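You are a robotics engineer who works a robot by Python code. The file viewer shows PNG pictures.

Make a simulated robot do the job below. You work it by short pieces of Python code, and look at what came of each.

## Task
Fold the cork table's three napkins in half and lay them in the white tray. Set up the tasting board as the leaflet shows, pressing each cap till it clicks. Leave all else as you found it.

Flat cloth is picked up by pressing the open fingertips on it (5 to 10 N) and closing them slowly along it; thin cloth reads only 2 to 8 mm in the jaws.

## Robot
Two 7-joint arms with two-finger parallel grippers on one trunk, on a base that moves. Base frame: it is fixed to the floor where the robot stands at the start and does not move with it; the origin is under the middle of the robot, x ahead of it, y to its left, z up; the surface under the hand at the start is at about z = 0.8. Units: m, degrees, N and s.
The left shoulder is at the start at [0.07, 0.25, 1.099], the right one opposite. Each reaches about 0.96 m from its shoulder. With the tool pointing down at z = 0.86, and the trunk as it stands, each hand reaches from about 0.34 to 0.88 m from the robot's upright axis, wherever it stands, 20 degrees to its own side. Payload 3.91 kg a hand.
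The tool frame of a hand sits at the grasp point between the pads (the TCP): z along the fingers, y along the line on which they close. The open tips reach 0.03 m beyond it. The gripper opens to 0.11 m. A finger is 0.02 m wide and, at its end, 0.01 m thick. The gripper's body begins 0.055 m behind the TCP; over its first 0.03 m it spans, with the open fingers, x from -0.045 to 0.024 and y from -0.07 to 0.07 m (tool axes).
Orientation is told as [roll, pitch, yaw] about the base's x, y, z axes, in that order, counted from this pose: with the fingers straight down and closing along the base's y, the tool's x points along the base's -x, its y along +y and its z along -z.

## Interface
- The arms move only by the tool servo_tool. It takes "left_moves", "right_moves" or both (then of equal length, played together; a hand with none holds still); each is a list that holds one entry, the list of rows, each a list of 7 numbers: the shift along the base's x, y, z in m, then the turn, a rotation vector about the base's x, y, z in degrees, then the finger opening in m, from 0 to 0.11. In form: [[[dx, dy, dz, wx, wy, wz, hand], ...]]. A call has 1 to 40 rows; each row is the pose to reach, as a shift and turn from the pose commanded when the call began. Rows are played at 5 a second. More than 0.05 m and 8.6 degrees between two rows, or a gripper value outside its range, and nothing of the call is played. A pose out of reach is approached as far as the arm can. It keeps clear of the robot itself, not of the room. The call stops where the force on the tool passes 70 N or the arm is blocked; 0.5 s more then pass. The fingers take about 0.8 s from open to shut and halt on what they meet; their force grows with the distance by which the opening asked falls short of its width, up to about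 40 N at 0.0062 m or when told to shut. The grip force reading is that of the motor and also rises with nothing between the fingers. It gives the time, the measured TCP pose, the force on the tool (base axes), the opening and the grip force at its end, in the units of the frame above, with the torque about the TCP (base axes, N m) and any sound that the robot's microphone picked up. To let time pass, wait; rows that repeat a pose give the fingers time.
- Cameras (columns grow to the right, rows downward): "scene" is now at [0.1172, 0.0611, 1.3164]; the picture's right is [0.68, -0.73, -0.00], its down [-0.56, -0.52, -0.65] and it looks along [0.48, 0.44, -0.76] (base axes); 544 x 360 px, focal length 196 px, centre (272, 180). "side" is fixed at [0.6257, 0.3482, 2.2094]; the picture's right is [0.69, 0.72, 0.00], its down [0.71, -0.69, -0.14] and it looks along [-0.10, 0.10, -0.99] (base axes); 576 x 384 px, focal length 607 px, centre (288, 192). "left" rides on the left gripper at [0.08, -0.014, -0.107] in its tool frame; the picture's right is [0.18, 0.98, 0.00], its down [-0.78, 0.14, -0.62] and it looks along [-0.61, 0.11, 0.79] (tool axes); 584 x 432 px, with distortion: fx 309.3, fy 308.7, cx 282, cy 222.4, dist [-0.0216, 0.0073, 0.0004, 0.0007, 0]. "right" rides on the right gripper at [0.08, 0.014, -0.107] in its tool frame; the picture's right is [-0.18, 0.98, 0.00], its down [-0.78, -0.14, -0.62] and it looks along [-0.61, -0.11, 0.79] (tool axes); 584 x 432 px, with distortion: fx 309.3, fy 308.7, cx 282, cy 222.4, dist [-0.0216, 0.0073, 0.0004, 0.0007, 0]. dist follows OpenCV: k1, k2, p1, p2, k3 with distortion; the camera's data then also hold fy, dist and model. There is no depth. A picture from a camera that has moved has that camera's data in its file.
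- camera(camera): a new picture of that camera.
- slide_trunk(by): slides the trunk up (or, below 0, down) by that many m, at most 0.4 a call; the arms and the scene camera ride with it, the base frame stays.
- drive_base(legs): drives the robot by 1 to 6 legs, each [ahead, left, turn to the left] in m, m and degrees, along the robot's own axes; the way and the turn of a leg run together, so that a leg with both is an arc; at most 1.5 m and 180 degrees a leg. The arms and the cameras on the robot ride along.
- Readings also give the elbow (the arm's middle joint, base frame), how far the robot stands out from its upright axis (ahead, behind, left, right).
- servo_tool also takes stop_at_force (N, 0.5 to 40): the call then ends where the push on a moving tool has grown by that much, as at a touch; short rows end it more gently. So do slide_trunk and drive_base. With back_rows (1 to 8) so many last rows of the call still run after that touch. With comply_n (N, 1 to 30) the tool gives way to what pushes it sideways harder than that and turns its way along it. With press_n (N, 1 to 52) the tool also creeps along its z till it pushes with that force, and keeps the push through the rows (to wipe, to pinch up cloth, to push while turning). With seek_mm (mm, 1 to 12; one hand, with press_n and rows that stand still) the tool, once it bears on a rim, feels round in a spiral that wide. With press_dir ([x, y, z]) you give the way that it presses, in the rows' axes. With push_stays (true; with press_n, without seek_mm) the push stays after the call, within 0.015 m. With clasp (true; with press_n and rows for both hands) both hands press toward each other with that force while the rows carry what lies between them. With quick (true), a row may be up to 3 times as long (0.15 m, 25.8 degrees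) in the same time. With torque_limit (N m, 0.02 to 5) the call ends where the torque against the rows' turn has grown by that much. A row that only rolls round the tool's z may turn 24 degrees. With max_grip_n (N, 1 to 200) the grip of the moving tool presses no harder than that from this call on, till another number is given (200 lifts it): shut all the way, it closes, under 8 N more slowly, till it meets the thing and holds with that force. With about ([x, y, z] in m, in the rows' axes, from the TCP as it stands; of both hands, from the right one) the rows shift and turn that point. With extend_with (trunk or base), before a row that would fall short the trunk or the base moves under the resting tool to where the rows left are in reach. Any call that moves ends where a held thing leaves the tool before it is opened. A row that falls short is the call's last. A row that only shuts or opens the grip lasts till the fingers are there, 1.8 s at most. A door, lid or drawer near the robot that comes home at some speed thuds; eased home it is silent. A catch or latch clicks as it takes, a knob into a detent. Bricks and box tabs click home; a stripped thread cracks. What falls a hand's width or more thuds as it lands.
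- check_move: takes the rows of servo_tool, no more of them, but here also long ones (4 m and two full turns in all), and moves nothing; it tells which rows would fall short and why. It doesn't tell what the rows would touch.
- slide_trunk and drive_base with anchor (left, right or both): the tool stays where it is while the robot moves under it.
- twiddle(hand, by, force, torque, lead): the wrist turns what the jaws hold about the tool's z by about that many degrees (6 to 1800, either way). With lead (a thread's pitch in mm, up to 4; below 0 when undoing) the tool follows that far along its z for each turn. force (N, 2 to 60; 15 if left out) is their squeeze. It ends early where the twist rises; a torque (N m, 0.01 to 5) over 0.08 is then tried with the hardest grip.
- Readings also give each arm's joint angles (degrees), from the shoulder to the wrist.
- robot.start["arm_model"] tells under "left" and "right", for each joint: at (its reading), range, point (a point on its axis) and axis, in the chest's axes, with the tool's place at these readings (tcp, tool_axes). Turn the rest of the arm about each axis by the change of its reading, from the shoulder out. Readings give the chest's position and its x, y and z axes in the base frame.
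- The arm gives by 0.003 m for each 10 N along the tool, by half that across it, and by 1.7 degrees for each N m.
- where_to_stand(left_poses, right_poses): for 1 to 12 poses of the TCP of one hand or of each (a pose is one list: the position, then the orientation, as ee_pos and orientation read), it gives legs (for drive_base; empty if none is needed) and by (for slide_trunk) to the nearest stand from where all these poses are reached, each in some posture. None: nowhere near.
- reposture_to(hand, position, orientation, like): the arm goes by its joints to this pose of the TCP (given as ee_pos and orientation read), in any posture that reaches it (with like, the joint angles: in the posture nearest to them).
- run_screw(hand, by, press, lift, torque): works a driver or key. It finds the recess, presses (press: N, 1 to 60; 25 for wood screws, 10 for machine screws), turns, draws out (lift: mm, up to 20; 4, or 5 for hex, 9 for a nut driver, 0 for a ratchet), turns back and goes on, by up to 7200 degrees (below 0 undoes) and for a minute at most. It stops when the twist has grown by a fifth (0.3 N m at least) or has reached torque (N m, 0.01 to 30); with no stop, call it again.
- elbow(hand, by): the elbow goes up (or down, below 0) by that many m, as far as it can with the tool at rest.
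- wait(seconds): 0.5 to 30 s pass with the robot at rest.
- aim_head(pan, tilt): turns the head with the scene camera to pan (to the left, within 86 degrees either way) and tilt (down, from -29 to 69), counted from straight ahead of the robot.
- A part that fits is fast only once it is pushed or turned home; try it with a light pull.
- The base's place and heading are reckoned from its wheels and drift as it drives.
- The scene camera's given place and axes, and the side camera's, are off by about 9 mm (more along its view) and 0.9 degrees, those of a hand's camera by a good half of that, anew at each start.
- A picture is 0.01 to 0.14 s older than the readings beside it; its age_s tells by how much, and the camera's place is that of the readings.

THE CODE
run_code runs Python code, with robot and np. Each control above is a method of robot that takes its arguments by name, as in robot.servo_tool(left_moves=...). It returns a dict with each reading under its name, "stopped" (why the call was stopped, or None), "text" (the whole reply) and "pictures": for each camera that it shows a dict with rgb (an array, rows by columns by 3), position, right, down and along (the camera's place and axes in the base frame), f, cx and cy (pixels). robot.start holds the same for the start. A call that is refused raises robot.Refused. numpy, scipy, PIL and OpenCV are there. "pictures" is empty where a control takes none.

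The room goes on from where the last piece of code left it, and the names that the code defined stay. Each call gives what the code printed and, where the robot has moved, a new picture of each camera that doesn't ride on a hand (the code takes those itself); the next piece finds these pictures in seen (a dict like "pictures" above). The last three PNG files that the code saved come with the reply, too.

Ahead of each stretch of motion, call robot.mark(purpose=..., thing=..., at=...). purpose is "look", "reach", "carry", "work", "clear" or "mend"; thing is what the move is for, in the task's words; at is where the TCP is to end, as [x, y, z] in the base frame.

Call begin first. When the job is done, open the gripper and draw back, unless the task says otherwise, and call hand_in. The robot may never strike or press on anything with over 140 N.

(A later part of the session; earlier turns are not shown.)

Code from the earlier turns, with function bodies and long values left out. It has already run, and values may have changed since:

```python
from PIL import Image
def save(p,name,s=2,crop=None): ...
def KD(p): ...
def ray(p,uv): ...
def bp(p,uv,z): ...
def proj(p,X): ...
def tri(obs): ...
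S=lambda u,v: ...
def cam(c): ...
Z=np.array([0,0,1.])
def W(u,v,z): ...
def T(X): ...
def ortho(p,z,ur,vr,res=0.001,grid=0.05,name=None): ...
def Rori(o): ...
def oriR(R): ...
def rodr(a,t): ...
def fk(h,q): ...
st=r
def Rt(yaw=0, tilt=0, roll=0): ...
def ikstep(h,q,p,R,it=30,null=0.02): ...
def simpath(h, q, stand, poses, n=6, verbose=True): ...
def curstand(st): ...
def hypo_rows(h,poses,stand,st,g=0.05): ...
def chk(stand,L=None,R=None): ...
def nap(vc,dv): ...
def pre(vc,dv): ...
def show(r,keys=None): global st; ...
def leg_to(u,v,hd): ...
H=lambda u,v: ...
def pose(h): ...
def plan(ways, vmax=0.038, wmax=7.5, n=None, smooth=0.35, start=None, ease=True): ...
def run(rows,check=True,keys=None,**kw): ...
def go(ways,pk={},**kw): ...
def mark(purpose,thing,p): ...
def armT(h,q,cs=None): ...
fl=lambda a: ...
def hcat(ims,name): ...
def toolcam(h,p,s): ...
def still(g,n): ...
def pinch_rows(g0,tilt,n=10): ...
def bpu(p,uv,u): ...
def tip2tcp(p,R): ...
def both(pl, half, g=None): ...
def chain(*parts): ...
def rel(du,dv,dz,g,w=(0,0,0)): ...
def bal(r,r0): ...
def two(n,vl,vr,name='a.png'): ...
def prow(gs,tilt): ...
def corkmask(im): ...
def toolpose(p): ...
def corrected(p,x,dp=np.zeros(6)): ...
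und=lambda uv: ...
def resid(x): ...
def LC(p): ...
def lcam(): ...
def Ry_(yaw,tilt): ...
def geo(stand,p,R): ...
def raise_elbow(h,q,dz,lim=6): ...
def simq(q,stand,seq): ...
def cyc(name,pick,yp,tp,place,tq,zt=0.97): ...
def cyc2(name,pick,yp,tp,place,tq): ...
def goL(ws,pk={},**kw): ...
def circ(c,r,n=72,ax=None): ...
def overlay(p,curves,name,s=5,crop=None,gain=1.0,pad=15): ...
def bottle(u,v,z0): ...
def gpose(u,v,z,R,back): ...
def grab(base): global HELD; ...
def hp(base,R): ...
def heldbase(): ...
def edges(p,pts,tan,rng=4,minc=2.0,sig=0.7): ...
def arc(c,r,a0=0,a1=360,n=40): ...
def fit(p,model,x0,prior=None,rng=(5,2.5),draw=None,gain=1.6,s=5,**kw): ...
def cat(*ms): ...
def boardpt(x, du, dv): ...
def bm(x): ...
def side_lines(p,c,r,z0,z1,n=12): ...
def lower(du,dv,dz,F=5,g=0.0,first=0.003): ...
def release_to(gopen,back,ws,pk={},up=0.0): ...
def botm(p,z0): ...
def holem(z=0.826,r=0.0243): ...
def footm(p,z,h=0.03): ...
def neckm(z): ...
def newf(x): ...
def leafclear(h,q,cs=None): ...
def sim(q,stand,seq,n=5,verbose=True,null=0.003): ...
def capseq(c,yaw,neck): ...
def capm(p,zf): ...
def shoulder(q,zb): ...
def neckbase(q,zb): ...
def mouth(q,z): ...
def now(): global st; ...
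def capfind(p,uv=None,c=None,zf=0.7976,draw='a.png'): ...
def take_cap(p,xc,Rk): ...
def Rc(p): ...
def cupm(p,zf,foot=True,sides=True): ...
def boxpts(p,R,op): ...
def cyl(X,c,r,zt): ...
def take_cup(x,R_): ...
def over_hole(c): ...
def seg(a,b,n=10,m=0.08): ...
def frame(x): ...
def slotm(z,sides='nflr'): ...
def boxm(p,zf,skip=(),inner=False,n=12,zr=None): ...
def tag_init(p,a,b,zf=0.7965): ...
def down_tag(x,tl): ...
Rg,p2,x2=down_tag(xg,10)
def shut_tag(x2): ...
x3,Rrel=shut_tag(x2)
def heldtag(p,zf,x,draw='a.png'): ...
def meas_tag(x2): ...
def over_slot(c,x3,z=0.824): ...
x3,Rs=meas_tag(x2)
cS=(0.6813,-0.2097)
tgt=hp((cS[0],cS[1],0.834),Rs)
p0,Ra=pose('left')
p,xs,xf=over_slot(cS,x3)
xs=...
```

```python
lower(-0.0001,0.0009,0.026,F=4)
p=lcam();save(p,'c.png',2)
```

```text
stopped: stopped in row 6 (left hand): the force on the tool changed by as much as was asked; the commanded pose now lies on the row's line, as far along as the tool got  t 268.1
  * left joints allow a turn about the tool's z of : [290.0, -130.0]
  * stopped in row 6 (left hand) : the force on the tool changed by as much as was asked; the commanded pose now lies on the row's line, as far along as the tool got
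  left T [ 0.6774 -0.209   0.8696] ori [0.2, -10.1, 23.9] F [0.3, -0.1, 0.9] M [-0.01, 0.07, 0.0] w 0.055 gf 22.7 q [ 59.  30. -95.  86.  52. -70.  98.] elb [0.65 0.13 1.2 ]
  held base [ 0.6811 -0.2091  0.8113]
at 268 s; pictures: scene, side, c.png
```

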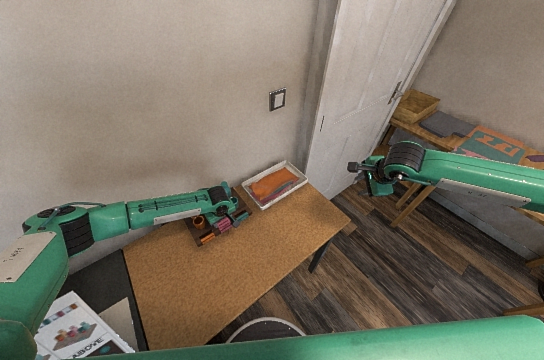

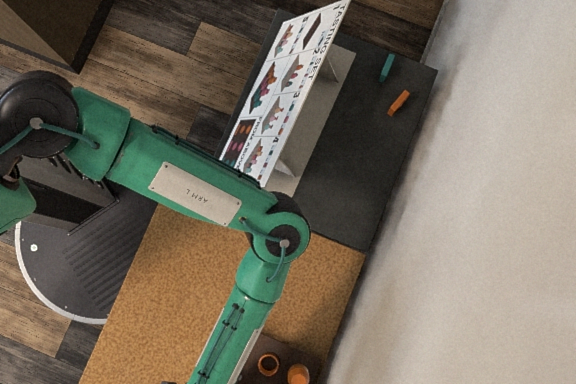

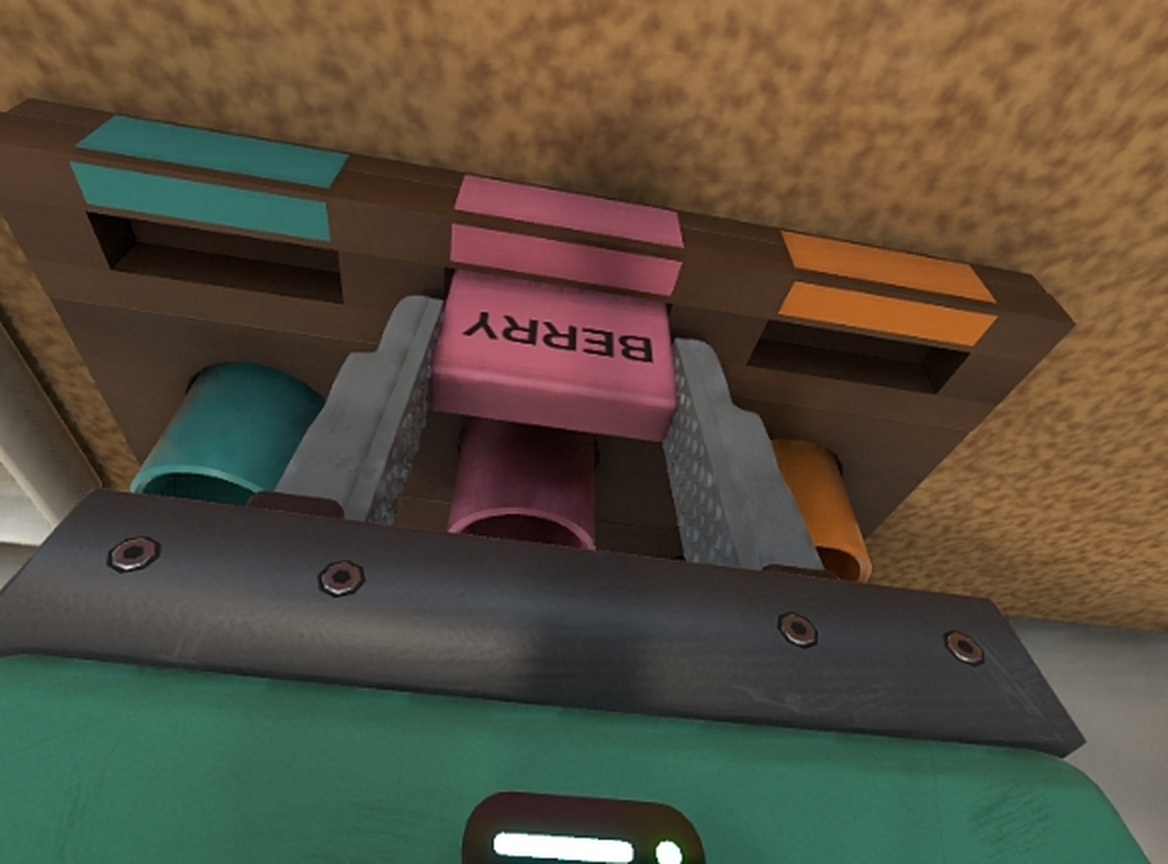

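```python
xo_=np.array([0.7845,0.537,-17.7,0.0557,0.0131,0.0492])
Rg=Ry_(xo_[2],7);g=gpose(xo_[0],xo_[1],0.8355,Rg,0.019);hv=g-0.04*Rg[:,2]
p0,Ra=pose('left')
mark('clear','pink tag',p0-0.04*Ra[:,2])
run({'left':still(0.067,1)},check=False)
mark('reach','orange tag',g)
goL([(p0-0.038*Ra[:,2],Ra,0.067),(np.array([0.70,-0.06,0.92]),Ry_(0,10),0.07),(np.array([0.762,0.12,0.907]),Ry_(-3,10),0.07),(np.array([0.782,0.32,0.898]),Ry_(-10,8),0.07),(hv,Rg,0.07)])
p=lcam();save(p,'c.png',2)
xg=fit(p,boxm(p,0.7965),xo_,[.01,.01,5,.001,.0005,.001],rng=(6,3,2),draw='a.png',s=5,gain=2.2,minc=1.0)
```

```text
stopped: None  t 268.7
  * left_mean force : [0.41, -0.14, 0.81]
  * right_mean force : [-0.13, -0.17, 0.89]
  * left joints allow a turn about the tool's z of : [290.0, -130.0]
  left T [ 0.6775 -0.2086  0.8697] ori [0.2, -10.1, 23.8] F [0.5, -0.2, 0.8] M [0.01, 0.08, 0.02] w 0.067 gf 0.0 q [ 59.  30. -95.  86.  52. -70.  98.] elb [0.65 0.13 1.2 ]
stopped: None  t 273.8
  * left joints allow a turn about the tool's z of : [130.0, -210.0]
  left T [0.7781 0.5401 0.8937] ori [0.0, -7.0, 6.7] F [0.4, -0.4, 0.4] M [0.03, 0.06, 0.01] w 0.07 gf 0.0 q [  42.   89. -103.   62.  136.  -33.  -37.] elb [0.52 0.47 1.36]
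  leaflet clearance [0.243 0.066 0.093 0.06  0.044]
  fit [  0.7835   0.536  -17.362    0.0553   0.0128   0.0494] n 58 / 58 mad px 0.10
at 274 s; pictures: scene, side, c.png, a.png
```

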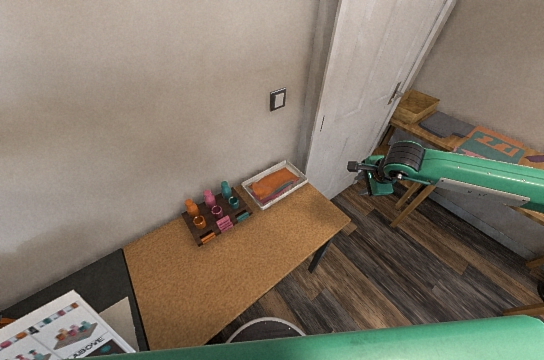

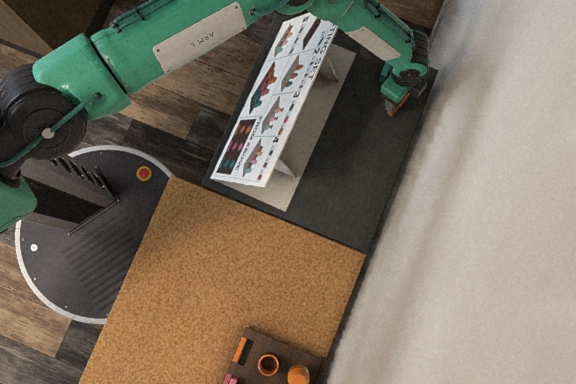

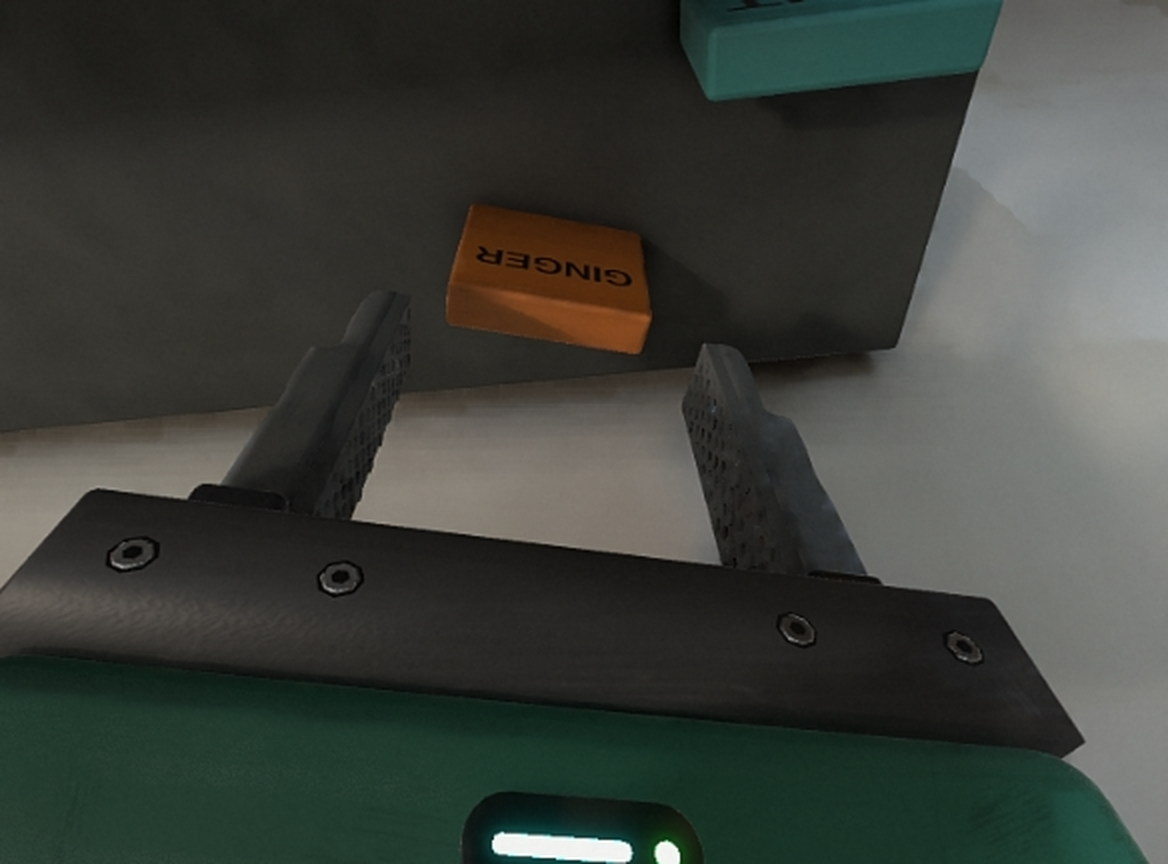

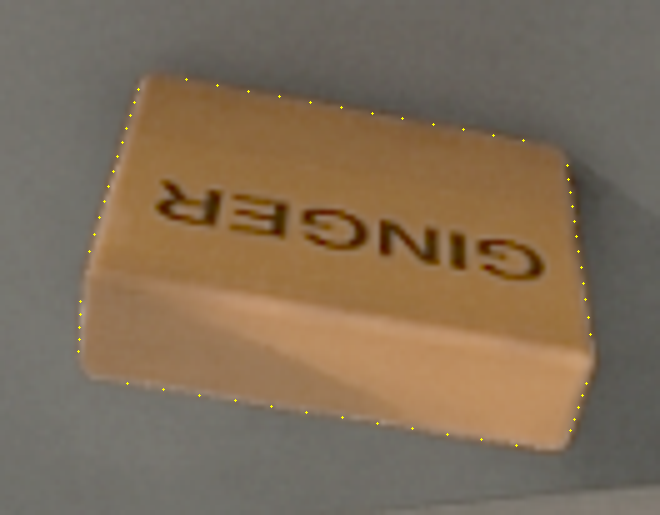

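```python
pT2=p
A=T(bp(p,H(711,101),0.846)).ravel();B=T(bp(p,H(981,70),0.846)).ravel();d=B-A;ywt=np.degrees(np.arctan2(-d[0],d[1]));ct=(A+B)/2-0.0065*np.array([np.cos(np.radians(ywt)),np.sin(np.radians(ywt)),0]);print('teal',ct,ywt,np.linalg.norm(d))
Rg,p2,x2=down_tag(xg,7)
p0,Ra=pose('left');d=Ra.T@(np.array([x2[0],x2[1],0.8355])-p0);assert abs(d[0])<0.002 and abs(d[1])<0.002
run({'left':still(0.0,1)},check=False,max_grip_n=25)
assert 0.052<st['left_grip_width']<0.059
x3,Rs=meas_tag(x2);save(lcam(),'c.png',2)
```

```text
teal [0.7269 0.6055 0.846 ] -0.43576785870068413 0.05399541823143111
stopped: None  t 275.6
  * left joints allow a turn about the tool's z of : [130.0, -220.0]
  left T [0.7811 0.5356 0.8543] ori [0.1, -7.0, 6.7] F [0.3, -0.2, 0.6] M [0.01, 0.06, 0.0] w 0.07 gf 0.1 q [  38.   83. -103.   56.  143.  -31.  -42.] elb [0.54 0.46 1.33]
  leaflet clearance [0.207 0.049 0.096 0.082 0.04 ]
  fit [  0.7832   0.536  -17.5787   0.0551   0.0125   0.0494] n 57 / 58 mad px 0.16
in tool [0.0004 0.001  0.0189] hand yaw -17.287813053468753
stopped: None  t 277.0
  * left_mean force : [0.25, -0.2, 0.72]
  * right_mean force : [-0.15, -0.21, 0.41]
  * left joints allow a turn about the tool's z of : [130.0, -220.0]
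  left T [0.7801 0.5355 0.8547] ori [-0.1, -7.0, 6.7] F [0.2, -0.7, 1.3] M [0.06, 0.09, 0.02] w 0.055 gf 23.5 q [  38.   83. -103.   56.  144.  -31.  -42.] elb [0.54 0.46 1.33]
  fit [  0.7825   0.5345 -17.0792   0.0555   0.0124   0.0492] n 47 / 48 mad px 0.19
held at (array([ 0.0045, -0.0002,  0.0581]), array([-0.1219, -0.0017, -0.9925]))
at 277 s; pictures: scene, side, a.png, c.png
```

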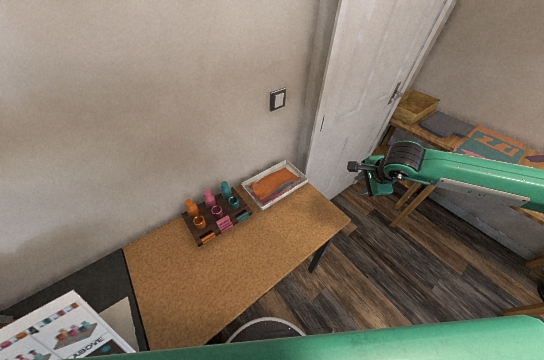

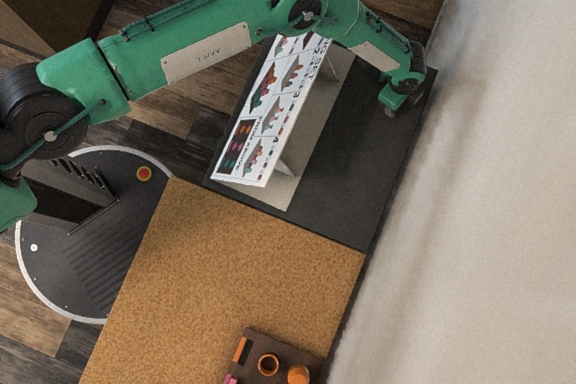

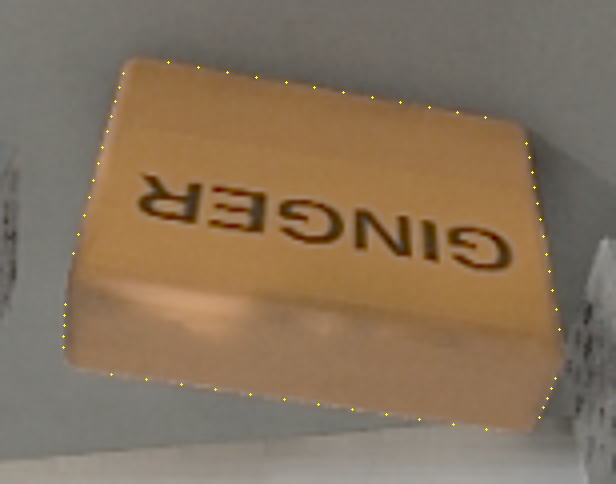

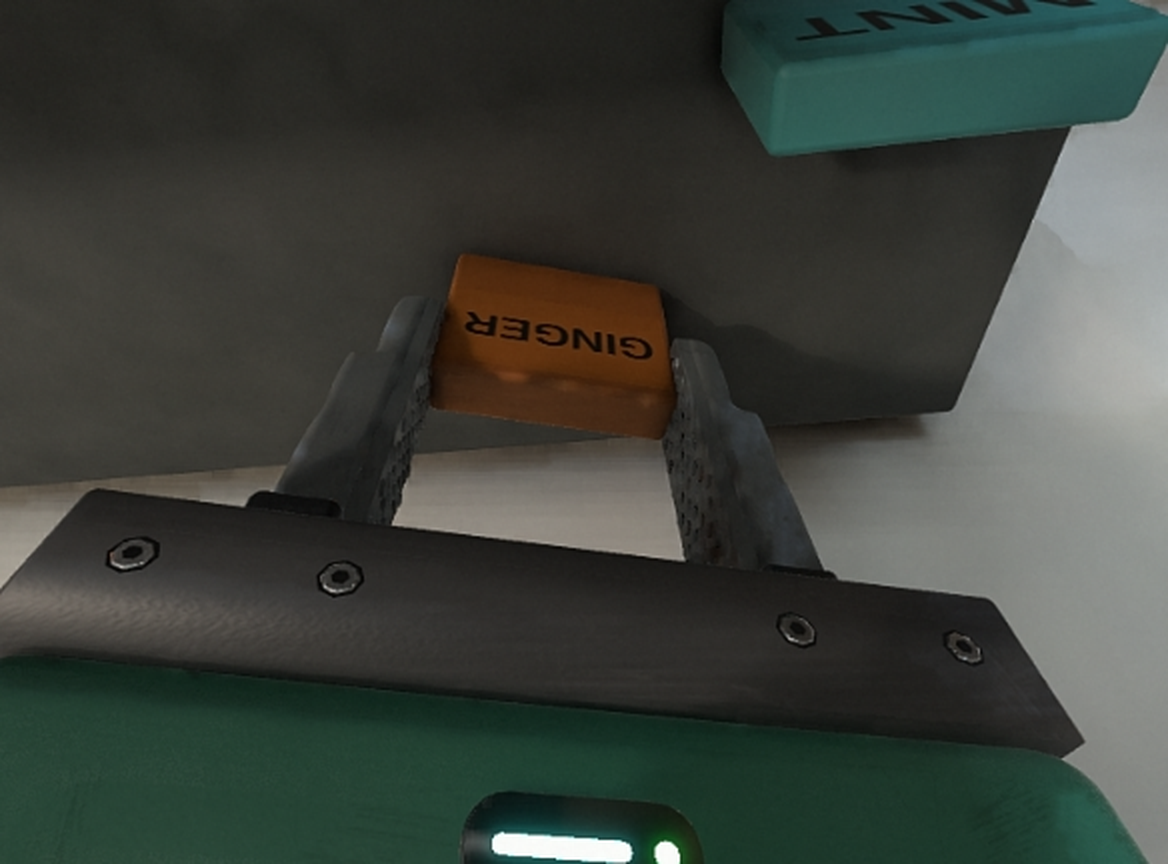

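```python
pT3=lcam()
def over_slot(c,x3,z=0.824):
    p=lcam();save(p,'c.png',2);hb=heldbase()[0];print(heldbase())
    xs=fit(p,slotm(z,'nlr'),[c[0]+0.0003,c[1],0.27,0.0596,0.0165],[.01,.01,3,.001,.00001],rng=(2.5,2,1.5),draw='b.png',s=5,gain=2.2,minc=1.0)
    xf=heldtag(p,hb[2],[hb[0],hb[1],0.27,*x3[3:]])
    print('offset',xs[:3]-xf[:3]);return p,xs,xf
cS=(0.6808,-0.1246)
tgt=hp((cS[0],cS[1],0.834),Rs)
mark('carry','orange tag',hp((cS[0],cS[1],0.8115),Rs))
p0,Ra=pose('left')
goL([(p0+[-0.001,-0.010,0.024],Ra,0),(np.array([0.781,0.33,0.892]),Ry_(-9,8),0),(np.array([0.755,0.11,0.905]),Ry_(-2,8),0),(hp((0.695,-0.035,0.857),Rs),Rs,0),(hp((0.6812,-0.116,0.847),Rs),Rs,0),(tgt,Rs,0)])
p,xs,xf=over_slot(cS,x3,0.8235)
```

```text
stopped: None  t 282.0
  * left joints allow a turn about the tool's z of : [280.0, -80.0]
  left T [ 0.679  -0.1244  0.8921] ori [-0.1, -6.9, 23.6] F [0.7, -0.1, 0.1] M [0.01, 0.1, 0.01] w 0.055 gf 23.3 q [ 61.  42. -98.  97.  56. -67.  97.] elb [0.66 0.22 1.24]
  leaflet clearance [0.113 0.107 0.28  0.272 0.132]
(array([ 0.6815, -0.1247,  0.8339]), array([ 0.0017, -0.    ,  1.    ]))
  fit [ 0.6809 -0.1245  0.1346  0.0595  0.0165] n 30 / 36 mad px 0.07
  fit [ 0.6813 -0.1245 -0.0947  0.0551  0.0125  0.0495] n 48 / 48 mad px 0.09
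offset [-0.0004  0.0001  0.2293]
at 282 s; pictures: scene, side, c.png, b.png, a.png
```

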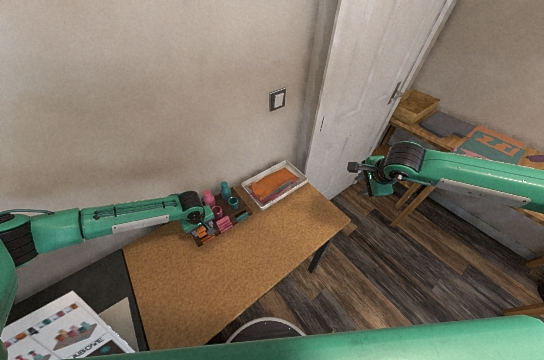

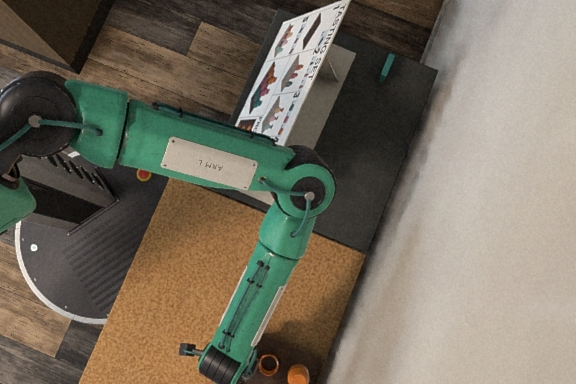

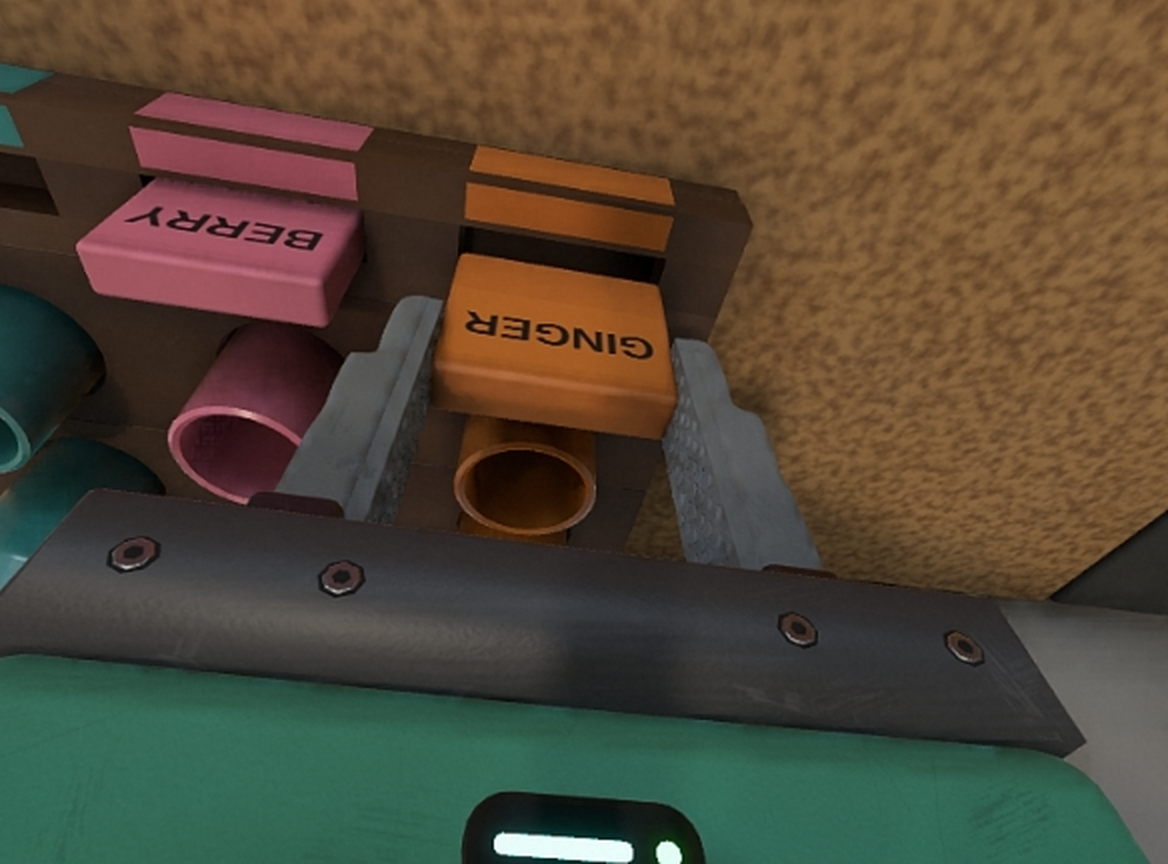

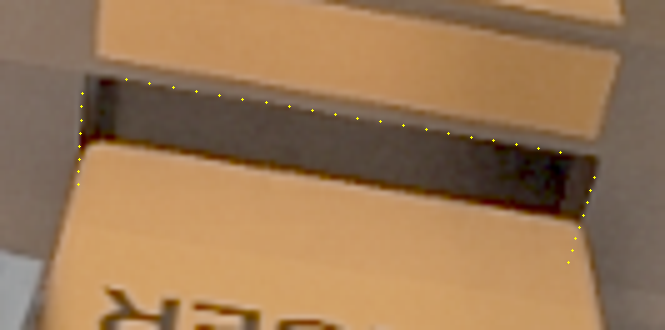

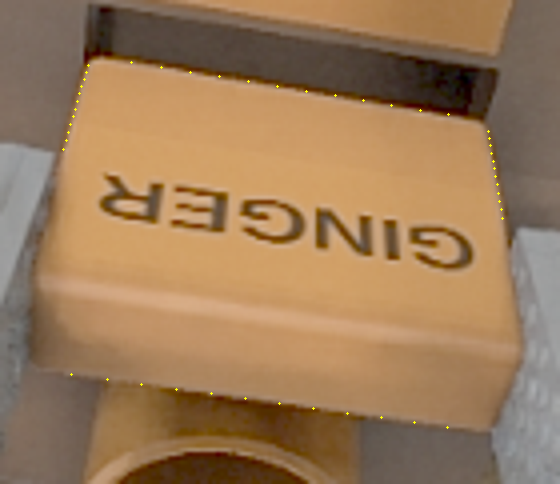

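```python
lower(-0.0004,0.0001,0.027,F=4)
p=lcam();save(p,'c.png',2)
xt_=fit(pT3,boxm(pT3,0.7965),[ct[0],ct[1],ywt,0.0555,0.0128,0.0494],[.01,.01,5,.0003,.0003,.0005],rng=(8,4,2),draw='a.png',s=3,gain=2.2,minc=1.0)
q=st['left_joint angles'];cs=curstand(st)
for tl in (-6,-9):
    R_=Ry_(xt_[2],tl);g=gpose(xt_[0],xt_[1],0.8355,R_,0.019);Rs=Ry_(0,tl)
    sim(q,cs,[('w0',np.array([0.675,-0.125,0.908]),Ry_(0,7)),('w1',np.array([0.76,0.12,0.905]),Ry_(0,9)),('w2',np.array([0.775,0.32,0.895]),Ry_(0,5)),('w3',np.array([0.755,0.50,0.893]),Ry_(0,-3)),('hv',g-0.038*R_[:,2],R_),('g',g,R_),('up',g+[0.003,-0.01,0.024],R_)])
```

```text
stopped: stopped in row 4 (left hand): the force on the tool changed by as much as was asked; the commanded pose now lies on the row's line, as far along as the tool got  t 283.3
  * left joints allow a turn about the tool's z of : [280.0, -140.0]
  * stopped in row 4 (left hand) : the force on the tool changed by as much as was asked; the commanded pose now lies on the row's line, as far along as the tool got
  left T [ 0.6778 -0.1241  0.8842] ori [-0.2, -6.8, 23.6] F [0.2, -0.7, 0.3] M [-0.02, 0.13, 0.02] w 0.055 gf 23.4 q [ 60.  42. -98.  96.  55. -67.  97.] elb [0.66 0.21 1.23]
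  held base [ 0.6802 -0.1245  0.826 ]
  fit [ 0.7259  0.6042 -0.4449  0.0538  0.0132  0.0508] n 34 / 58 mad px 0.07
  w0      err 0.000 [ 62.  42. -97.  98.  57. -69.  97.] elb [0.66 0.22 1.24] clear [0.109 0.104 0.281 0.273 0.131]
  w1      err 0.000 [ 59.  71. -99.  99.  61. -52.  74.] elb [0.6  0.39 1.31] clear [0.126 0.074 0.11  0.103 0.062]
  w2      err 0.000 [  55.   84. -101.   87.   84.  -40.   40.] elb [0.54 0.45 1.35] clear [0.186 0.074 0.096 0.065 0.042]
  w3      err 0.000 [  48.   88. -104.   66.  119.  -42.   -3.] elb [0.52 0.47 1.36] clear [0.232 0.075 0.107 0.058 0.035]
  hv      err 0.000 [  39.   84. -107.   48.  143.  -48.  -28.] elb [0.53 0.46 1.34] clear [0.216 0.063 0.089 0.04  0.038]
  g       err 0.000 [  33.   79. -106.   41.  150.  -47.  -32.] elb [0.54 0.45 1.31] clear [0.18  0.039 0.089 0.042 0.049]
  up      err 0.000 [  37.   83. -105.   48.  142.  -47.  -27.] elb [0.53 0.46 1.33] clear [0.186 0.043 0.089 0.046 0.049]
  w0      err 0.000 [ 62.  42. -97.  98.  57. -69.  97.] elb [0.66 0.22 1.24] clear [0.109 0.104 0.281 0.273 0.131]
  w1      err 0.000 [ 59.  71. -99.  99.  61. -52.  74.] elb [0.6  0.39 1.31] clear [0.126 0.074 0.11  0.103 0.062]
  w2      err 0.000 [  55.   84. -101.   87.   84.  -40.   40.] elb [0.54 0.45 1.35] clear [0.186 0.074 0.096 0.065 0.042]
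  w3      err 0.000 [  48.   88. -104.   66.  119.  -42.   -3.] elb [0.52 0.47 1.36] clear [0.232 0.075 0.107 0.058 0.035]
  hv      err 0.000 [  39.   82. -107.   44.  141.  -52.  -27.] elb [0.54 0.46 1.33] clear [0.204 0.068 0.1   0.046 0.035]
  g       err 0.000 [  32.   77. -105.   38.  148.  -51.  -31.] elb [0.54 0.44 1.3 ] clear [0.168 0.043 0.1   0.049 0.037]
  up      err 0.000 [  36.   82. -105.   45.  141.  -51.  -26.] elb [0.54 0.45 1.33] clear [0.174 0.047 0.1   0.05  0.038]
at 283 s; pictures: scene, side, c.png, a.png
```

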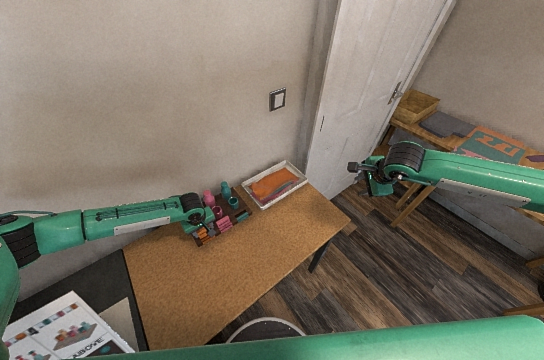

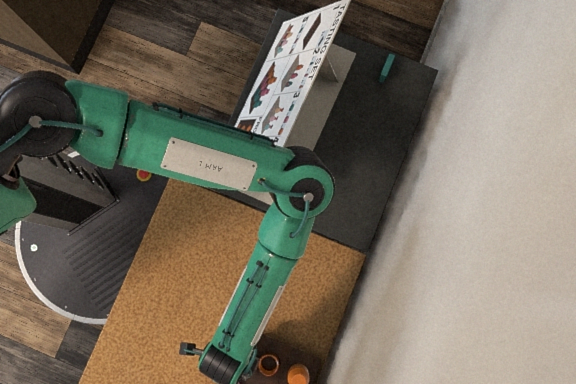

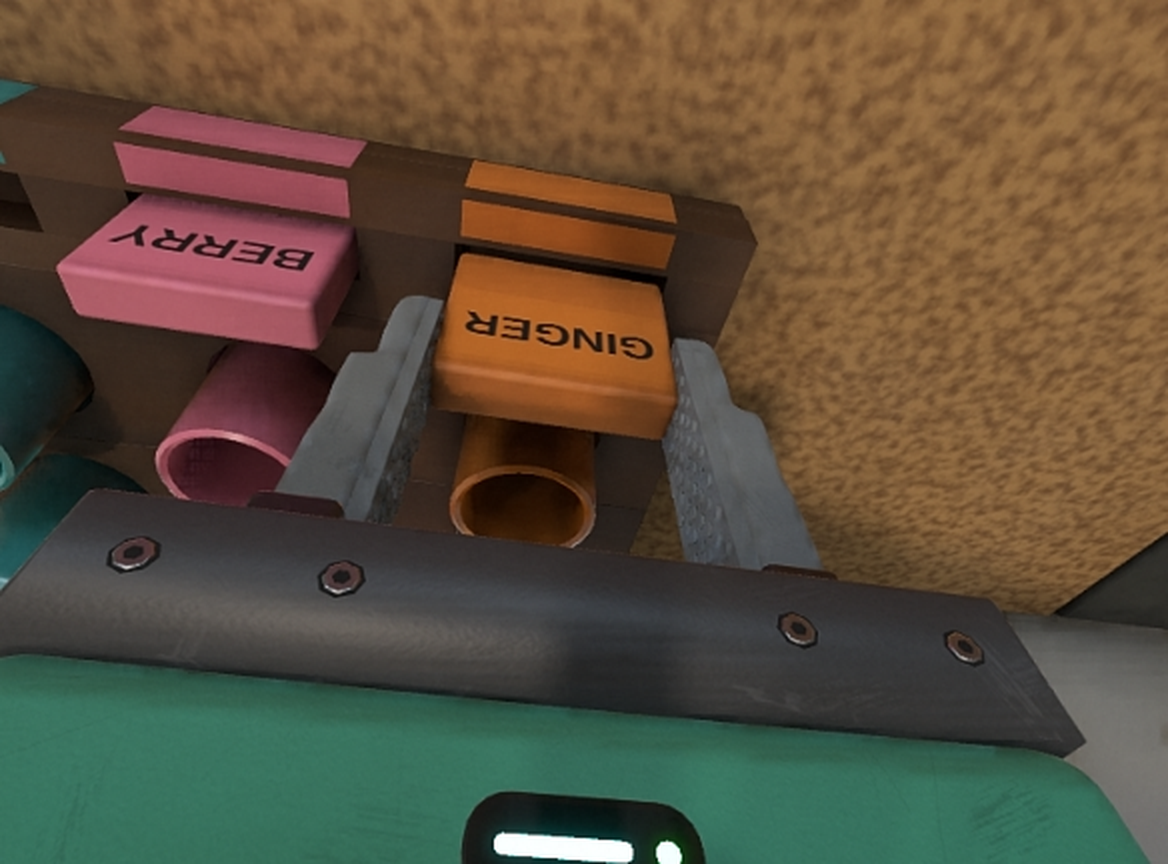

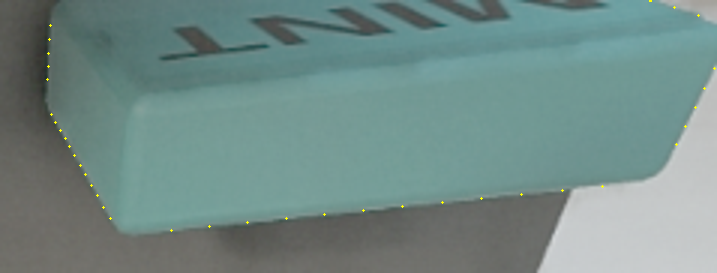

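```python
pStop=p;hb=heldbase()[0]
for z in (0.823,0.824,0.825):
    print(z);xs=fit(p,slotm(z,'n'),[0.6809,-0.1245,0.27,0.0596,0.0165],[.01,.0001,3,.00001,.00001],rng=(1.5,1.5),minc=1.0)
    xf=heldtag(p,z+0.0005,[hb[0]+(0.826-z)*0.6,hb[1],0,*x3[3:]],None)
    print('  gap front %.4f'%((xf[0]-xf[4]/2)-(xs[0]-0.00825)))
overlay(p,[slotm(0.824)(xs)[0]],'a.png',8,crop=(215,105,350,165),gain=2.0)
im=Image.fromarray((255*(np.asarray(p['rgb'])/255.)**(1/2.2)).astype(np.uint8)).crop((215,105,350,165)).resize((1080,480),Image.BICUBIC);im.save('b.png')
```

```text
0.823
  fit [ 0.6811 -0.1245  0.1393  0.0596  0.0165] n 20 / 20 mad px 0.06
  fit [ 0.6814 -0.1243 -0.0784  0.0561  0.0125  0.0507] n 48 / 48 mad px 0.08
  gap front 0.0022
0.824
  fit [ 0.6806 -0.1245  0.1445  0.0596  0.0165] n 20 / 20 mad px 0.08
  fit [ 0.6808 -0.1244 -0.0799  0.0557  0.0125  0.0503] n 48 / 48 mad px 0.08
  gap front 0.0022
0.825
numpy/_core/fromnumeric.py:3860: RuntimeWarning: Mean of empty slice.
  return _methods._mean(a, axis=axis, dtype=dtype,
numpy/_core/_methods.py:144: RuntimeWarning: invalid value encountered in scalar divide
  ret = ret.dtype.type(ret / rcount)
  fit [ 0.6809 -0.1245  0.27    0.0596  0.0165] n 0 / 20 mad px nan
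  fit [ 0.6803 -0.1244 -0.0821  0.0554  0.0125  0.0498] n 48 / 48 mad px 0.08
  gap front 0.0014
at 283 s; pictures: a.png, b.png
```

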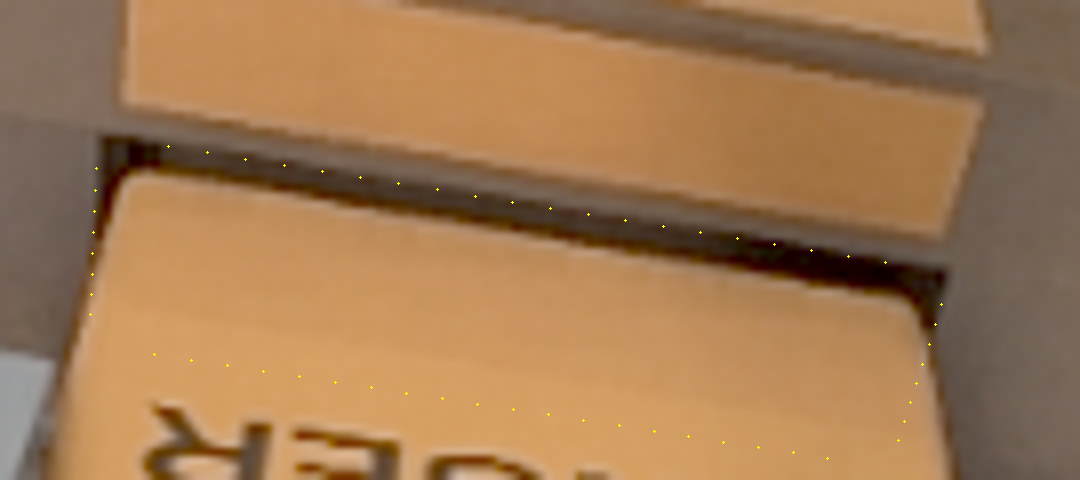

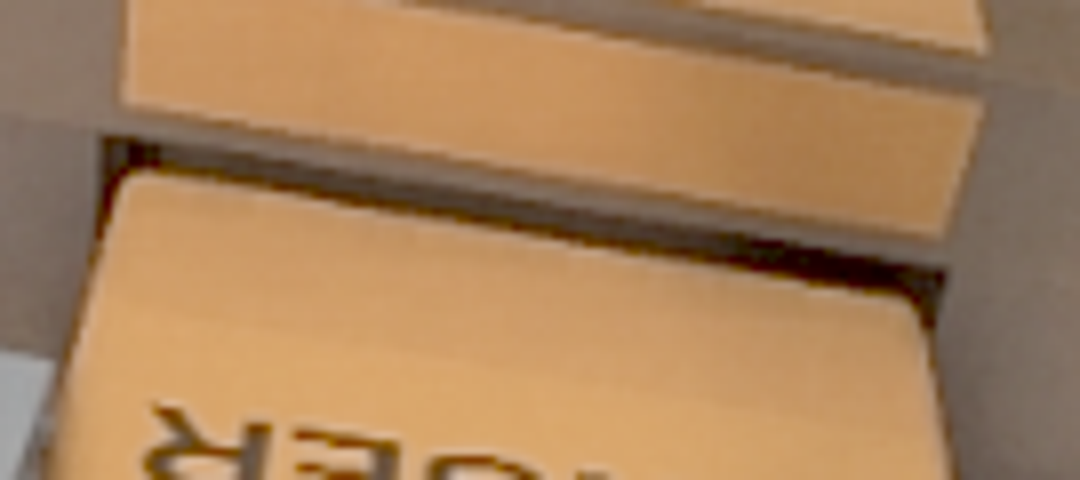

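```python
lower(-0.0005,0.0,0.019,F=4,first=0.002)
p=lcam();save(p,'c.png',2)
```

```text
stopped: stopped in row 5 (left hand): the force on the tool changed by as much as was asked; the commanded pose now lies on the row's line, as far along as the tool got  t 284.9
  * left joints allow a turn about the tool's z of : [290.0, -140.0]
  * stopped in row 5 (left hand) : the force on the tool changed by as much as was asked; the commanded pose now lies on the row's line, as far along as the tool got
  left T [ 0.6779 -0.1241  0.8704] ori [-0.2, -6.9, 23.6] F [0.2, -0.8, 0.8] M [-0.02, 0.11, 0.02] w 0.055 gf 23.5 q [ 59.  41. -98.  95.  54. -66.  96.] elb [0.66 0.21 1.22]
  held base [ 0.6805 -0.1244  0.8122]
at 285 s; pictures: scene, side, c.png
```

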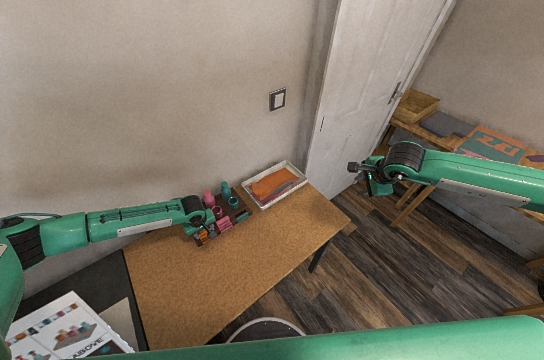

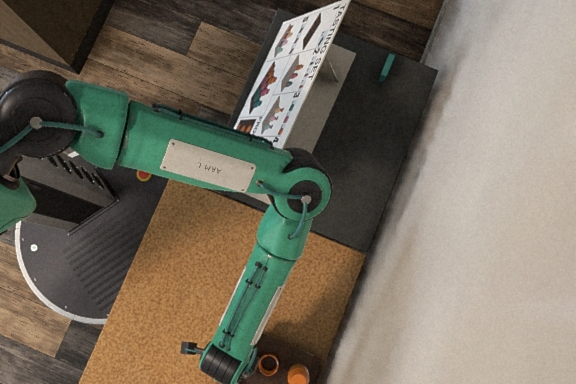

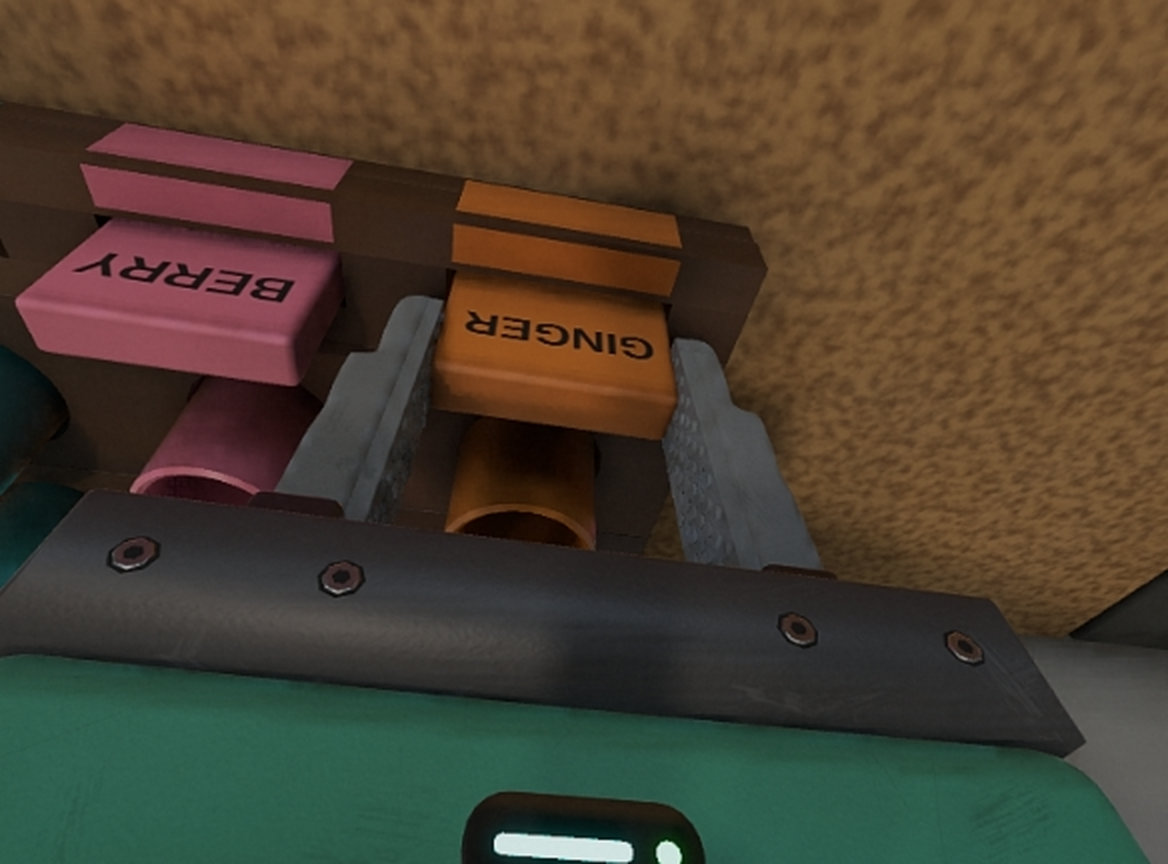

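```python
xt0=np.array([0.7265,0.6052,-0.44,0.0556,0.0128,0.0494])
Rg=Ry_(xt0[2],-8);g=gpose(xt0[0],xt0[1],0.8355,Rg,0.019);hv=g-0.038*Rg[:,2]
p0,Ra=pose('left')
mark('clear','orange tag',p0-0.04*Ra[:,2])
run({'left':still(0.064,1)},check=False)
mark('reach','teal tag',g)
goL([(p0-0.038*Ra[:,2],Ra,0.064),(np.array([0.705,-0.02,0.918]),Ry_(0,8),0.07),(np.array([0.76,0.13,0.905]),Ry_(0,8),0.07),(np.array([0.775,0.32,0.896]),Ry_(0,5),0.07),(np.array([0.755,0.50,0.894]),Ry_(0,-3),0.07),(hv,Rg,0.07)])
p=lcam();save(p,'c.png',2)
xg=fit(p,boxm(p,0.7965),xt0,[.01,.01,5,.001,.0005,.001],rng=(6,3,2),draw='a.png',s=5,gain=2.2,minc=1.0)
```

```text
stopped: None  t 285.6
  * left_mean force : [0.41, -0.25, 0.61]
  * right_mean force : [-0.27, 0.22, 0.6]
  * left joints allow a turn about the tool's z of : [290.0, -140.0]
  left T [ 0.6778 -0.1241  0.8706] ori [-0.1, -6.9, 24.1] F [0.5, 0.0, 0.6] M [-0.02, 0.08, 0.01] w 0.064 gf 0.1 q [ 59.  41. -98.  95.  54. -66.  97.] elb [0.66 0.21 1.22]
stopped: None  t 291.1
  * left joints allow a turn about the tool's z of : [140.0, -200.0]
  left T [0.7337 0.6062 0.8911] ori [-0.1, 7.8, 23.4] F [0.1, 0.7, -0.3] M [-0.09, 0.01, 0.02] w 0.071 gf 0.0 q [  35.   84. -102.   47.  141.  -50.  -27.] elb [0.53 0.46 1.34]
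  leaflet clearance [0.215 0.064 0.09  0.037 0.046]
  fit [ 0.726   0.6051 -0.5585  0.0547  0.0125  0.0514] n 58 / 58 mad px 0.07
at 291 s; pictures: scene, side, c.png, a.png
```

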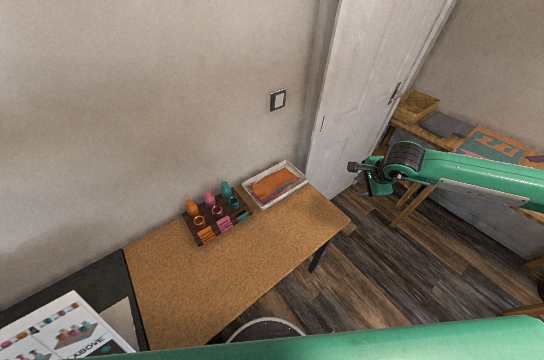

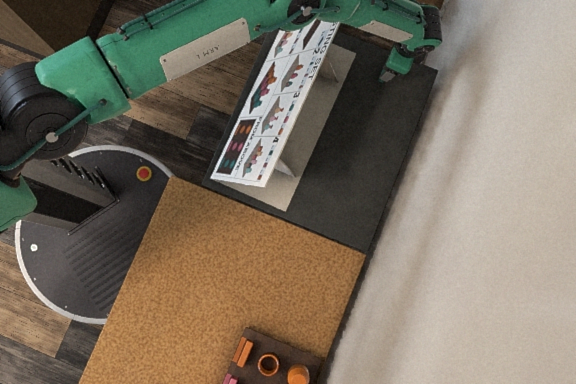

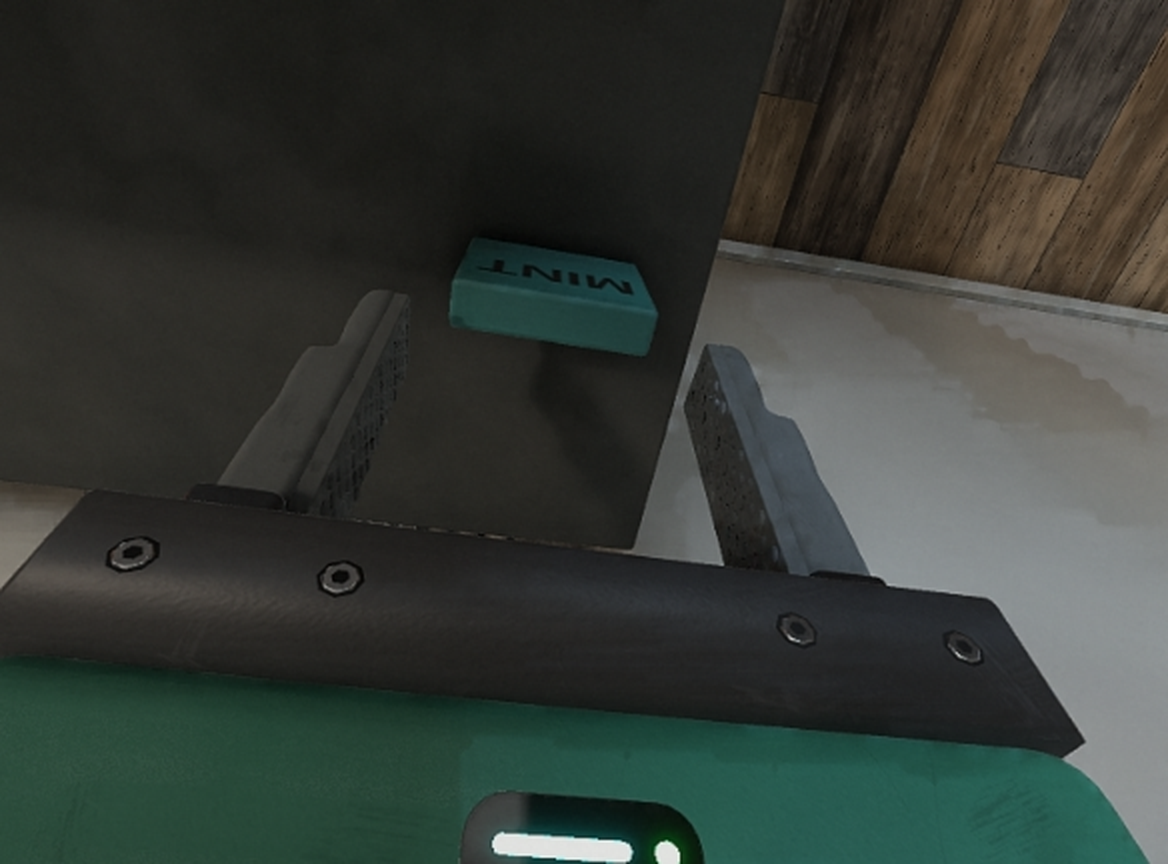

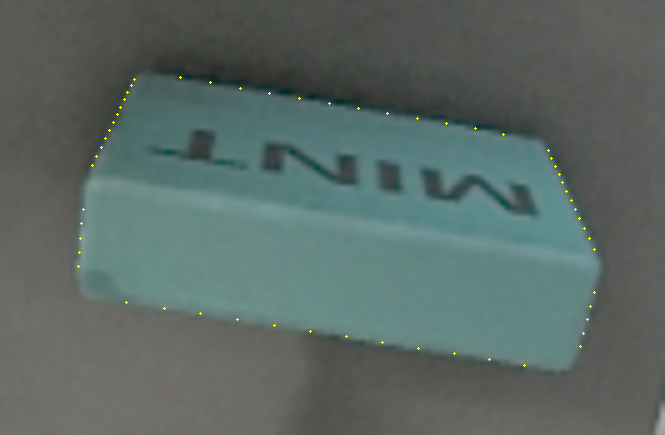

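```python
xg[0]+=0.0007
Rg,p2,x2=down_tag(xg,-8)
p0,Ra=pose('left');d=Ra.T@(np.array([x2[0],x2[1],0.8355])-p0);assert abs(d[0])<0.003 and abs(d[1])<0.0025
run({'left':still(0.0,1)},check=False,max_grip_n=25)
assert 0.052<st['left_grip_width']<0.059
x3,Rs=meas_tag(x2);p3=lcam();save(p3,'c.png',2)
for zf in (0.7965,0.795,0.7935): heldtag(p3,zf,x3,None)
```

```text
stopped: None  t 292.4
  * left joints allow a turn about the tool's z of : [140.0, -210.0]
  left T [0.729  0.6047 0.8543] ori [0.1, 8.3, 23.5] F [0.2, 0.4, -0.3] M [-0.06, 0.04, 0.02] w 0.071 gf 0.1 q [  30.   79. -102.   41.  146.  -49.  -30.] elb [0.54 0.45 1.3 ]
  leaflet clearance [0.18  0.042 0.092 0.052 0.049]
  fit [ 0.7258  0.6053 -0.5082  0.0545  0.0129  0.0499] n 58 / 58 mad px 0.09
in tool [0.0005 0.0005 0.0191] hand yaw -0.5144356344524671
stopped: None  t 293.3
  * left_mean force : [0.15, 0.19, 0.19]
  * right_mean force : [-0.09, -0.17, 0.57]
  * left joints allow a turn about the tool's z of : [140.0, -210.0]
  left T [0.7296 0.6048 0.8545] ori [-0.1, 8.1, 23.4] F [0.0, -0.1, 0.5] M [-0.1, 0.03, 0.0] w 0.055 gf 22.3 q [  30.   79. -102.   41.  146.  -49.  -31.] elb [0.54 0.45 1.3 ]
  fit [ 0.7263  0.6045 -0.5679  0.0548  0.013   0.0499] n 47 / 48 mad px 0.05
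held at (array([-0.0049, -0.0003,  0.0579]), array([ 0.1409, -0.0017, -0.99  ]))
  fit [ 0.7263  0.6045 -0.5708  0.0548  0.013   0.0499] n 46 / 48 mad px 0.06
  fit [ 0.7268  0.6046 -0.5798  0.0553  0.0132  0.0502] n 46 / 48 mad px 0.06
  fit [ 0.7274  0.6047 -0.5936  0.0558  0.0135  0.0501] n 46 / 48 mad px 0.08
at 293 s; pictures: scene, side, a.png, c.png
```

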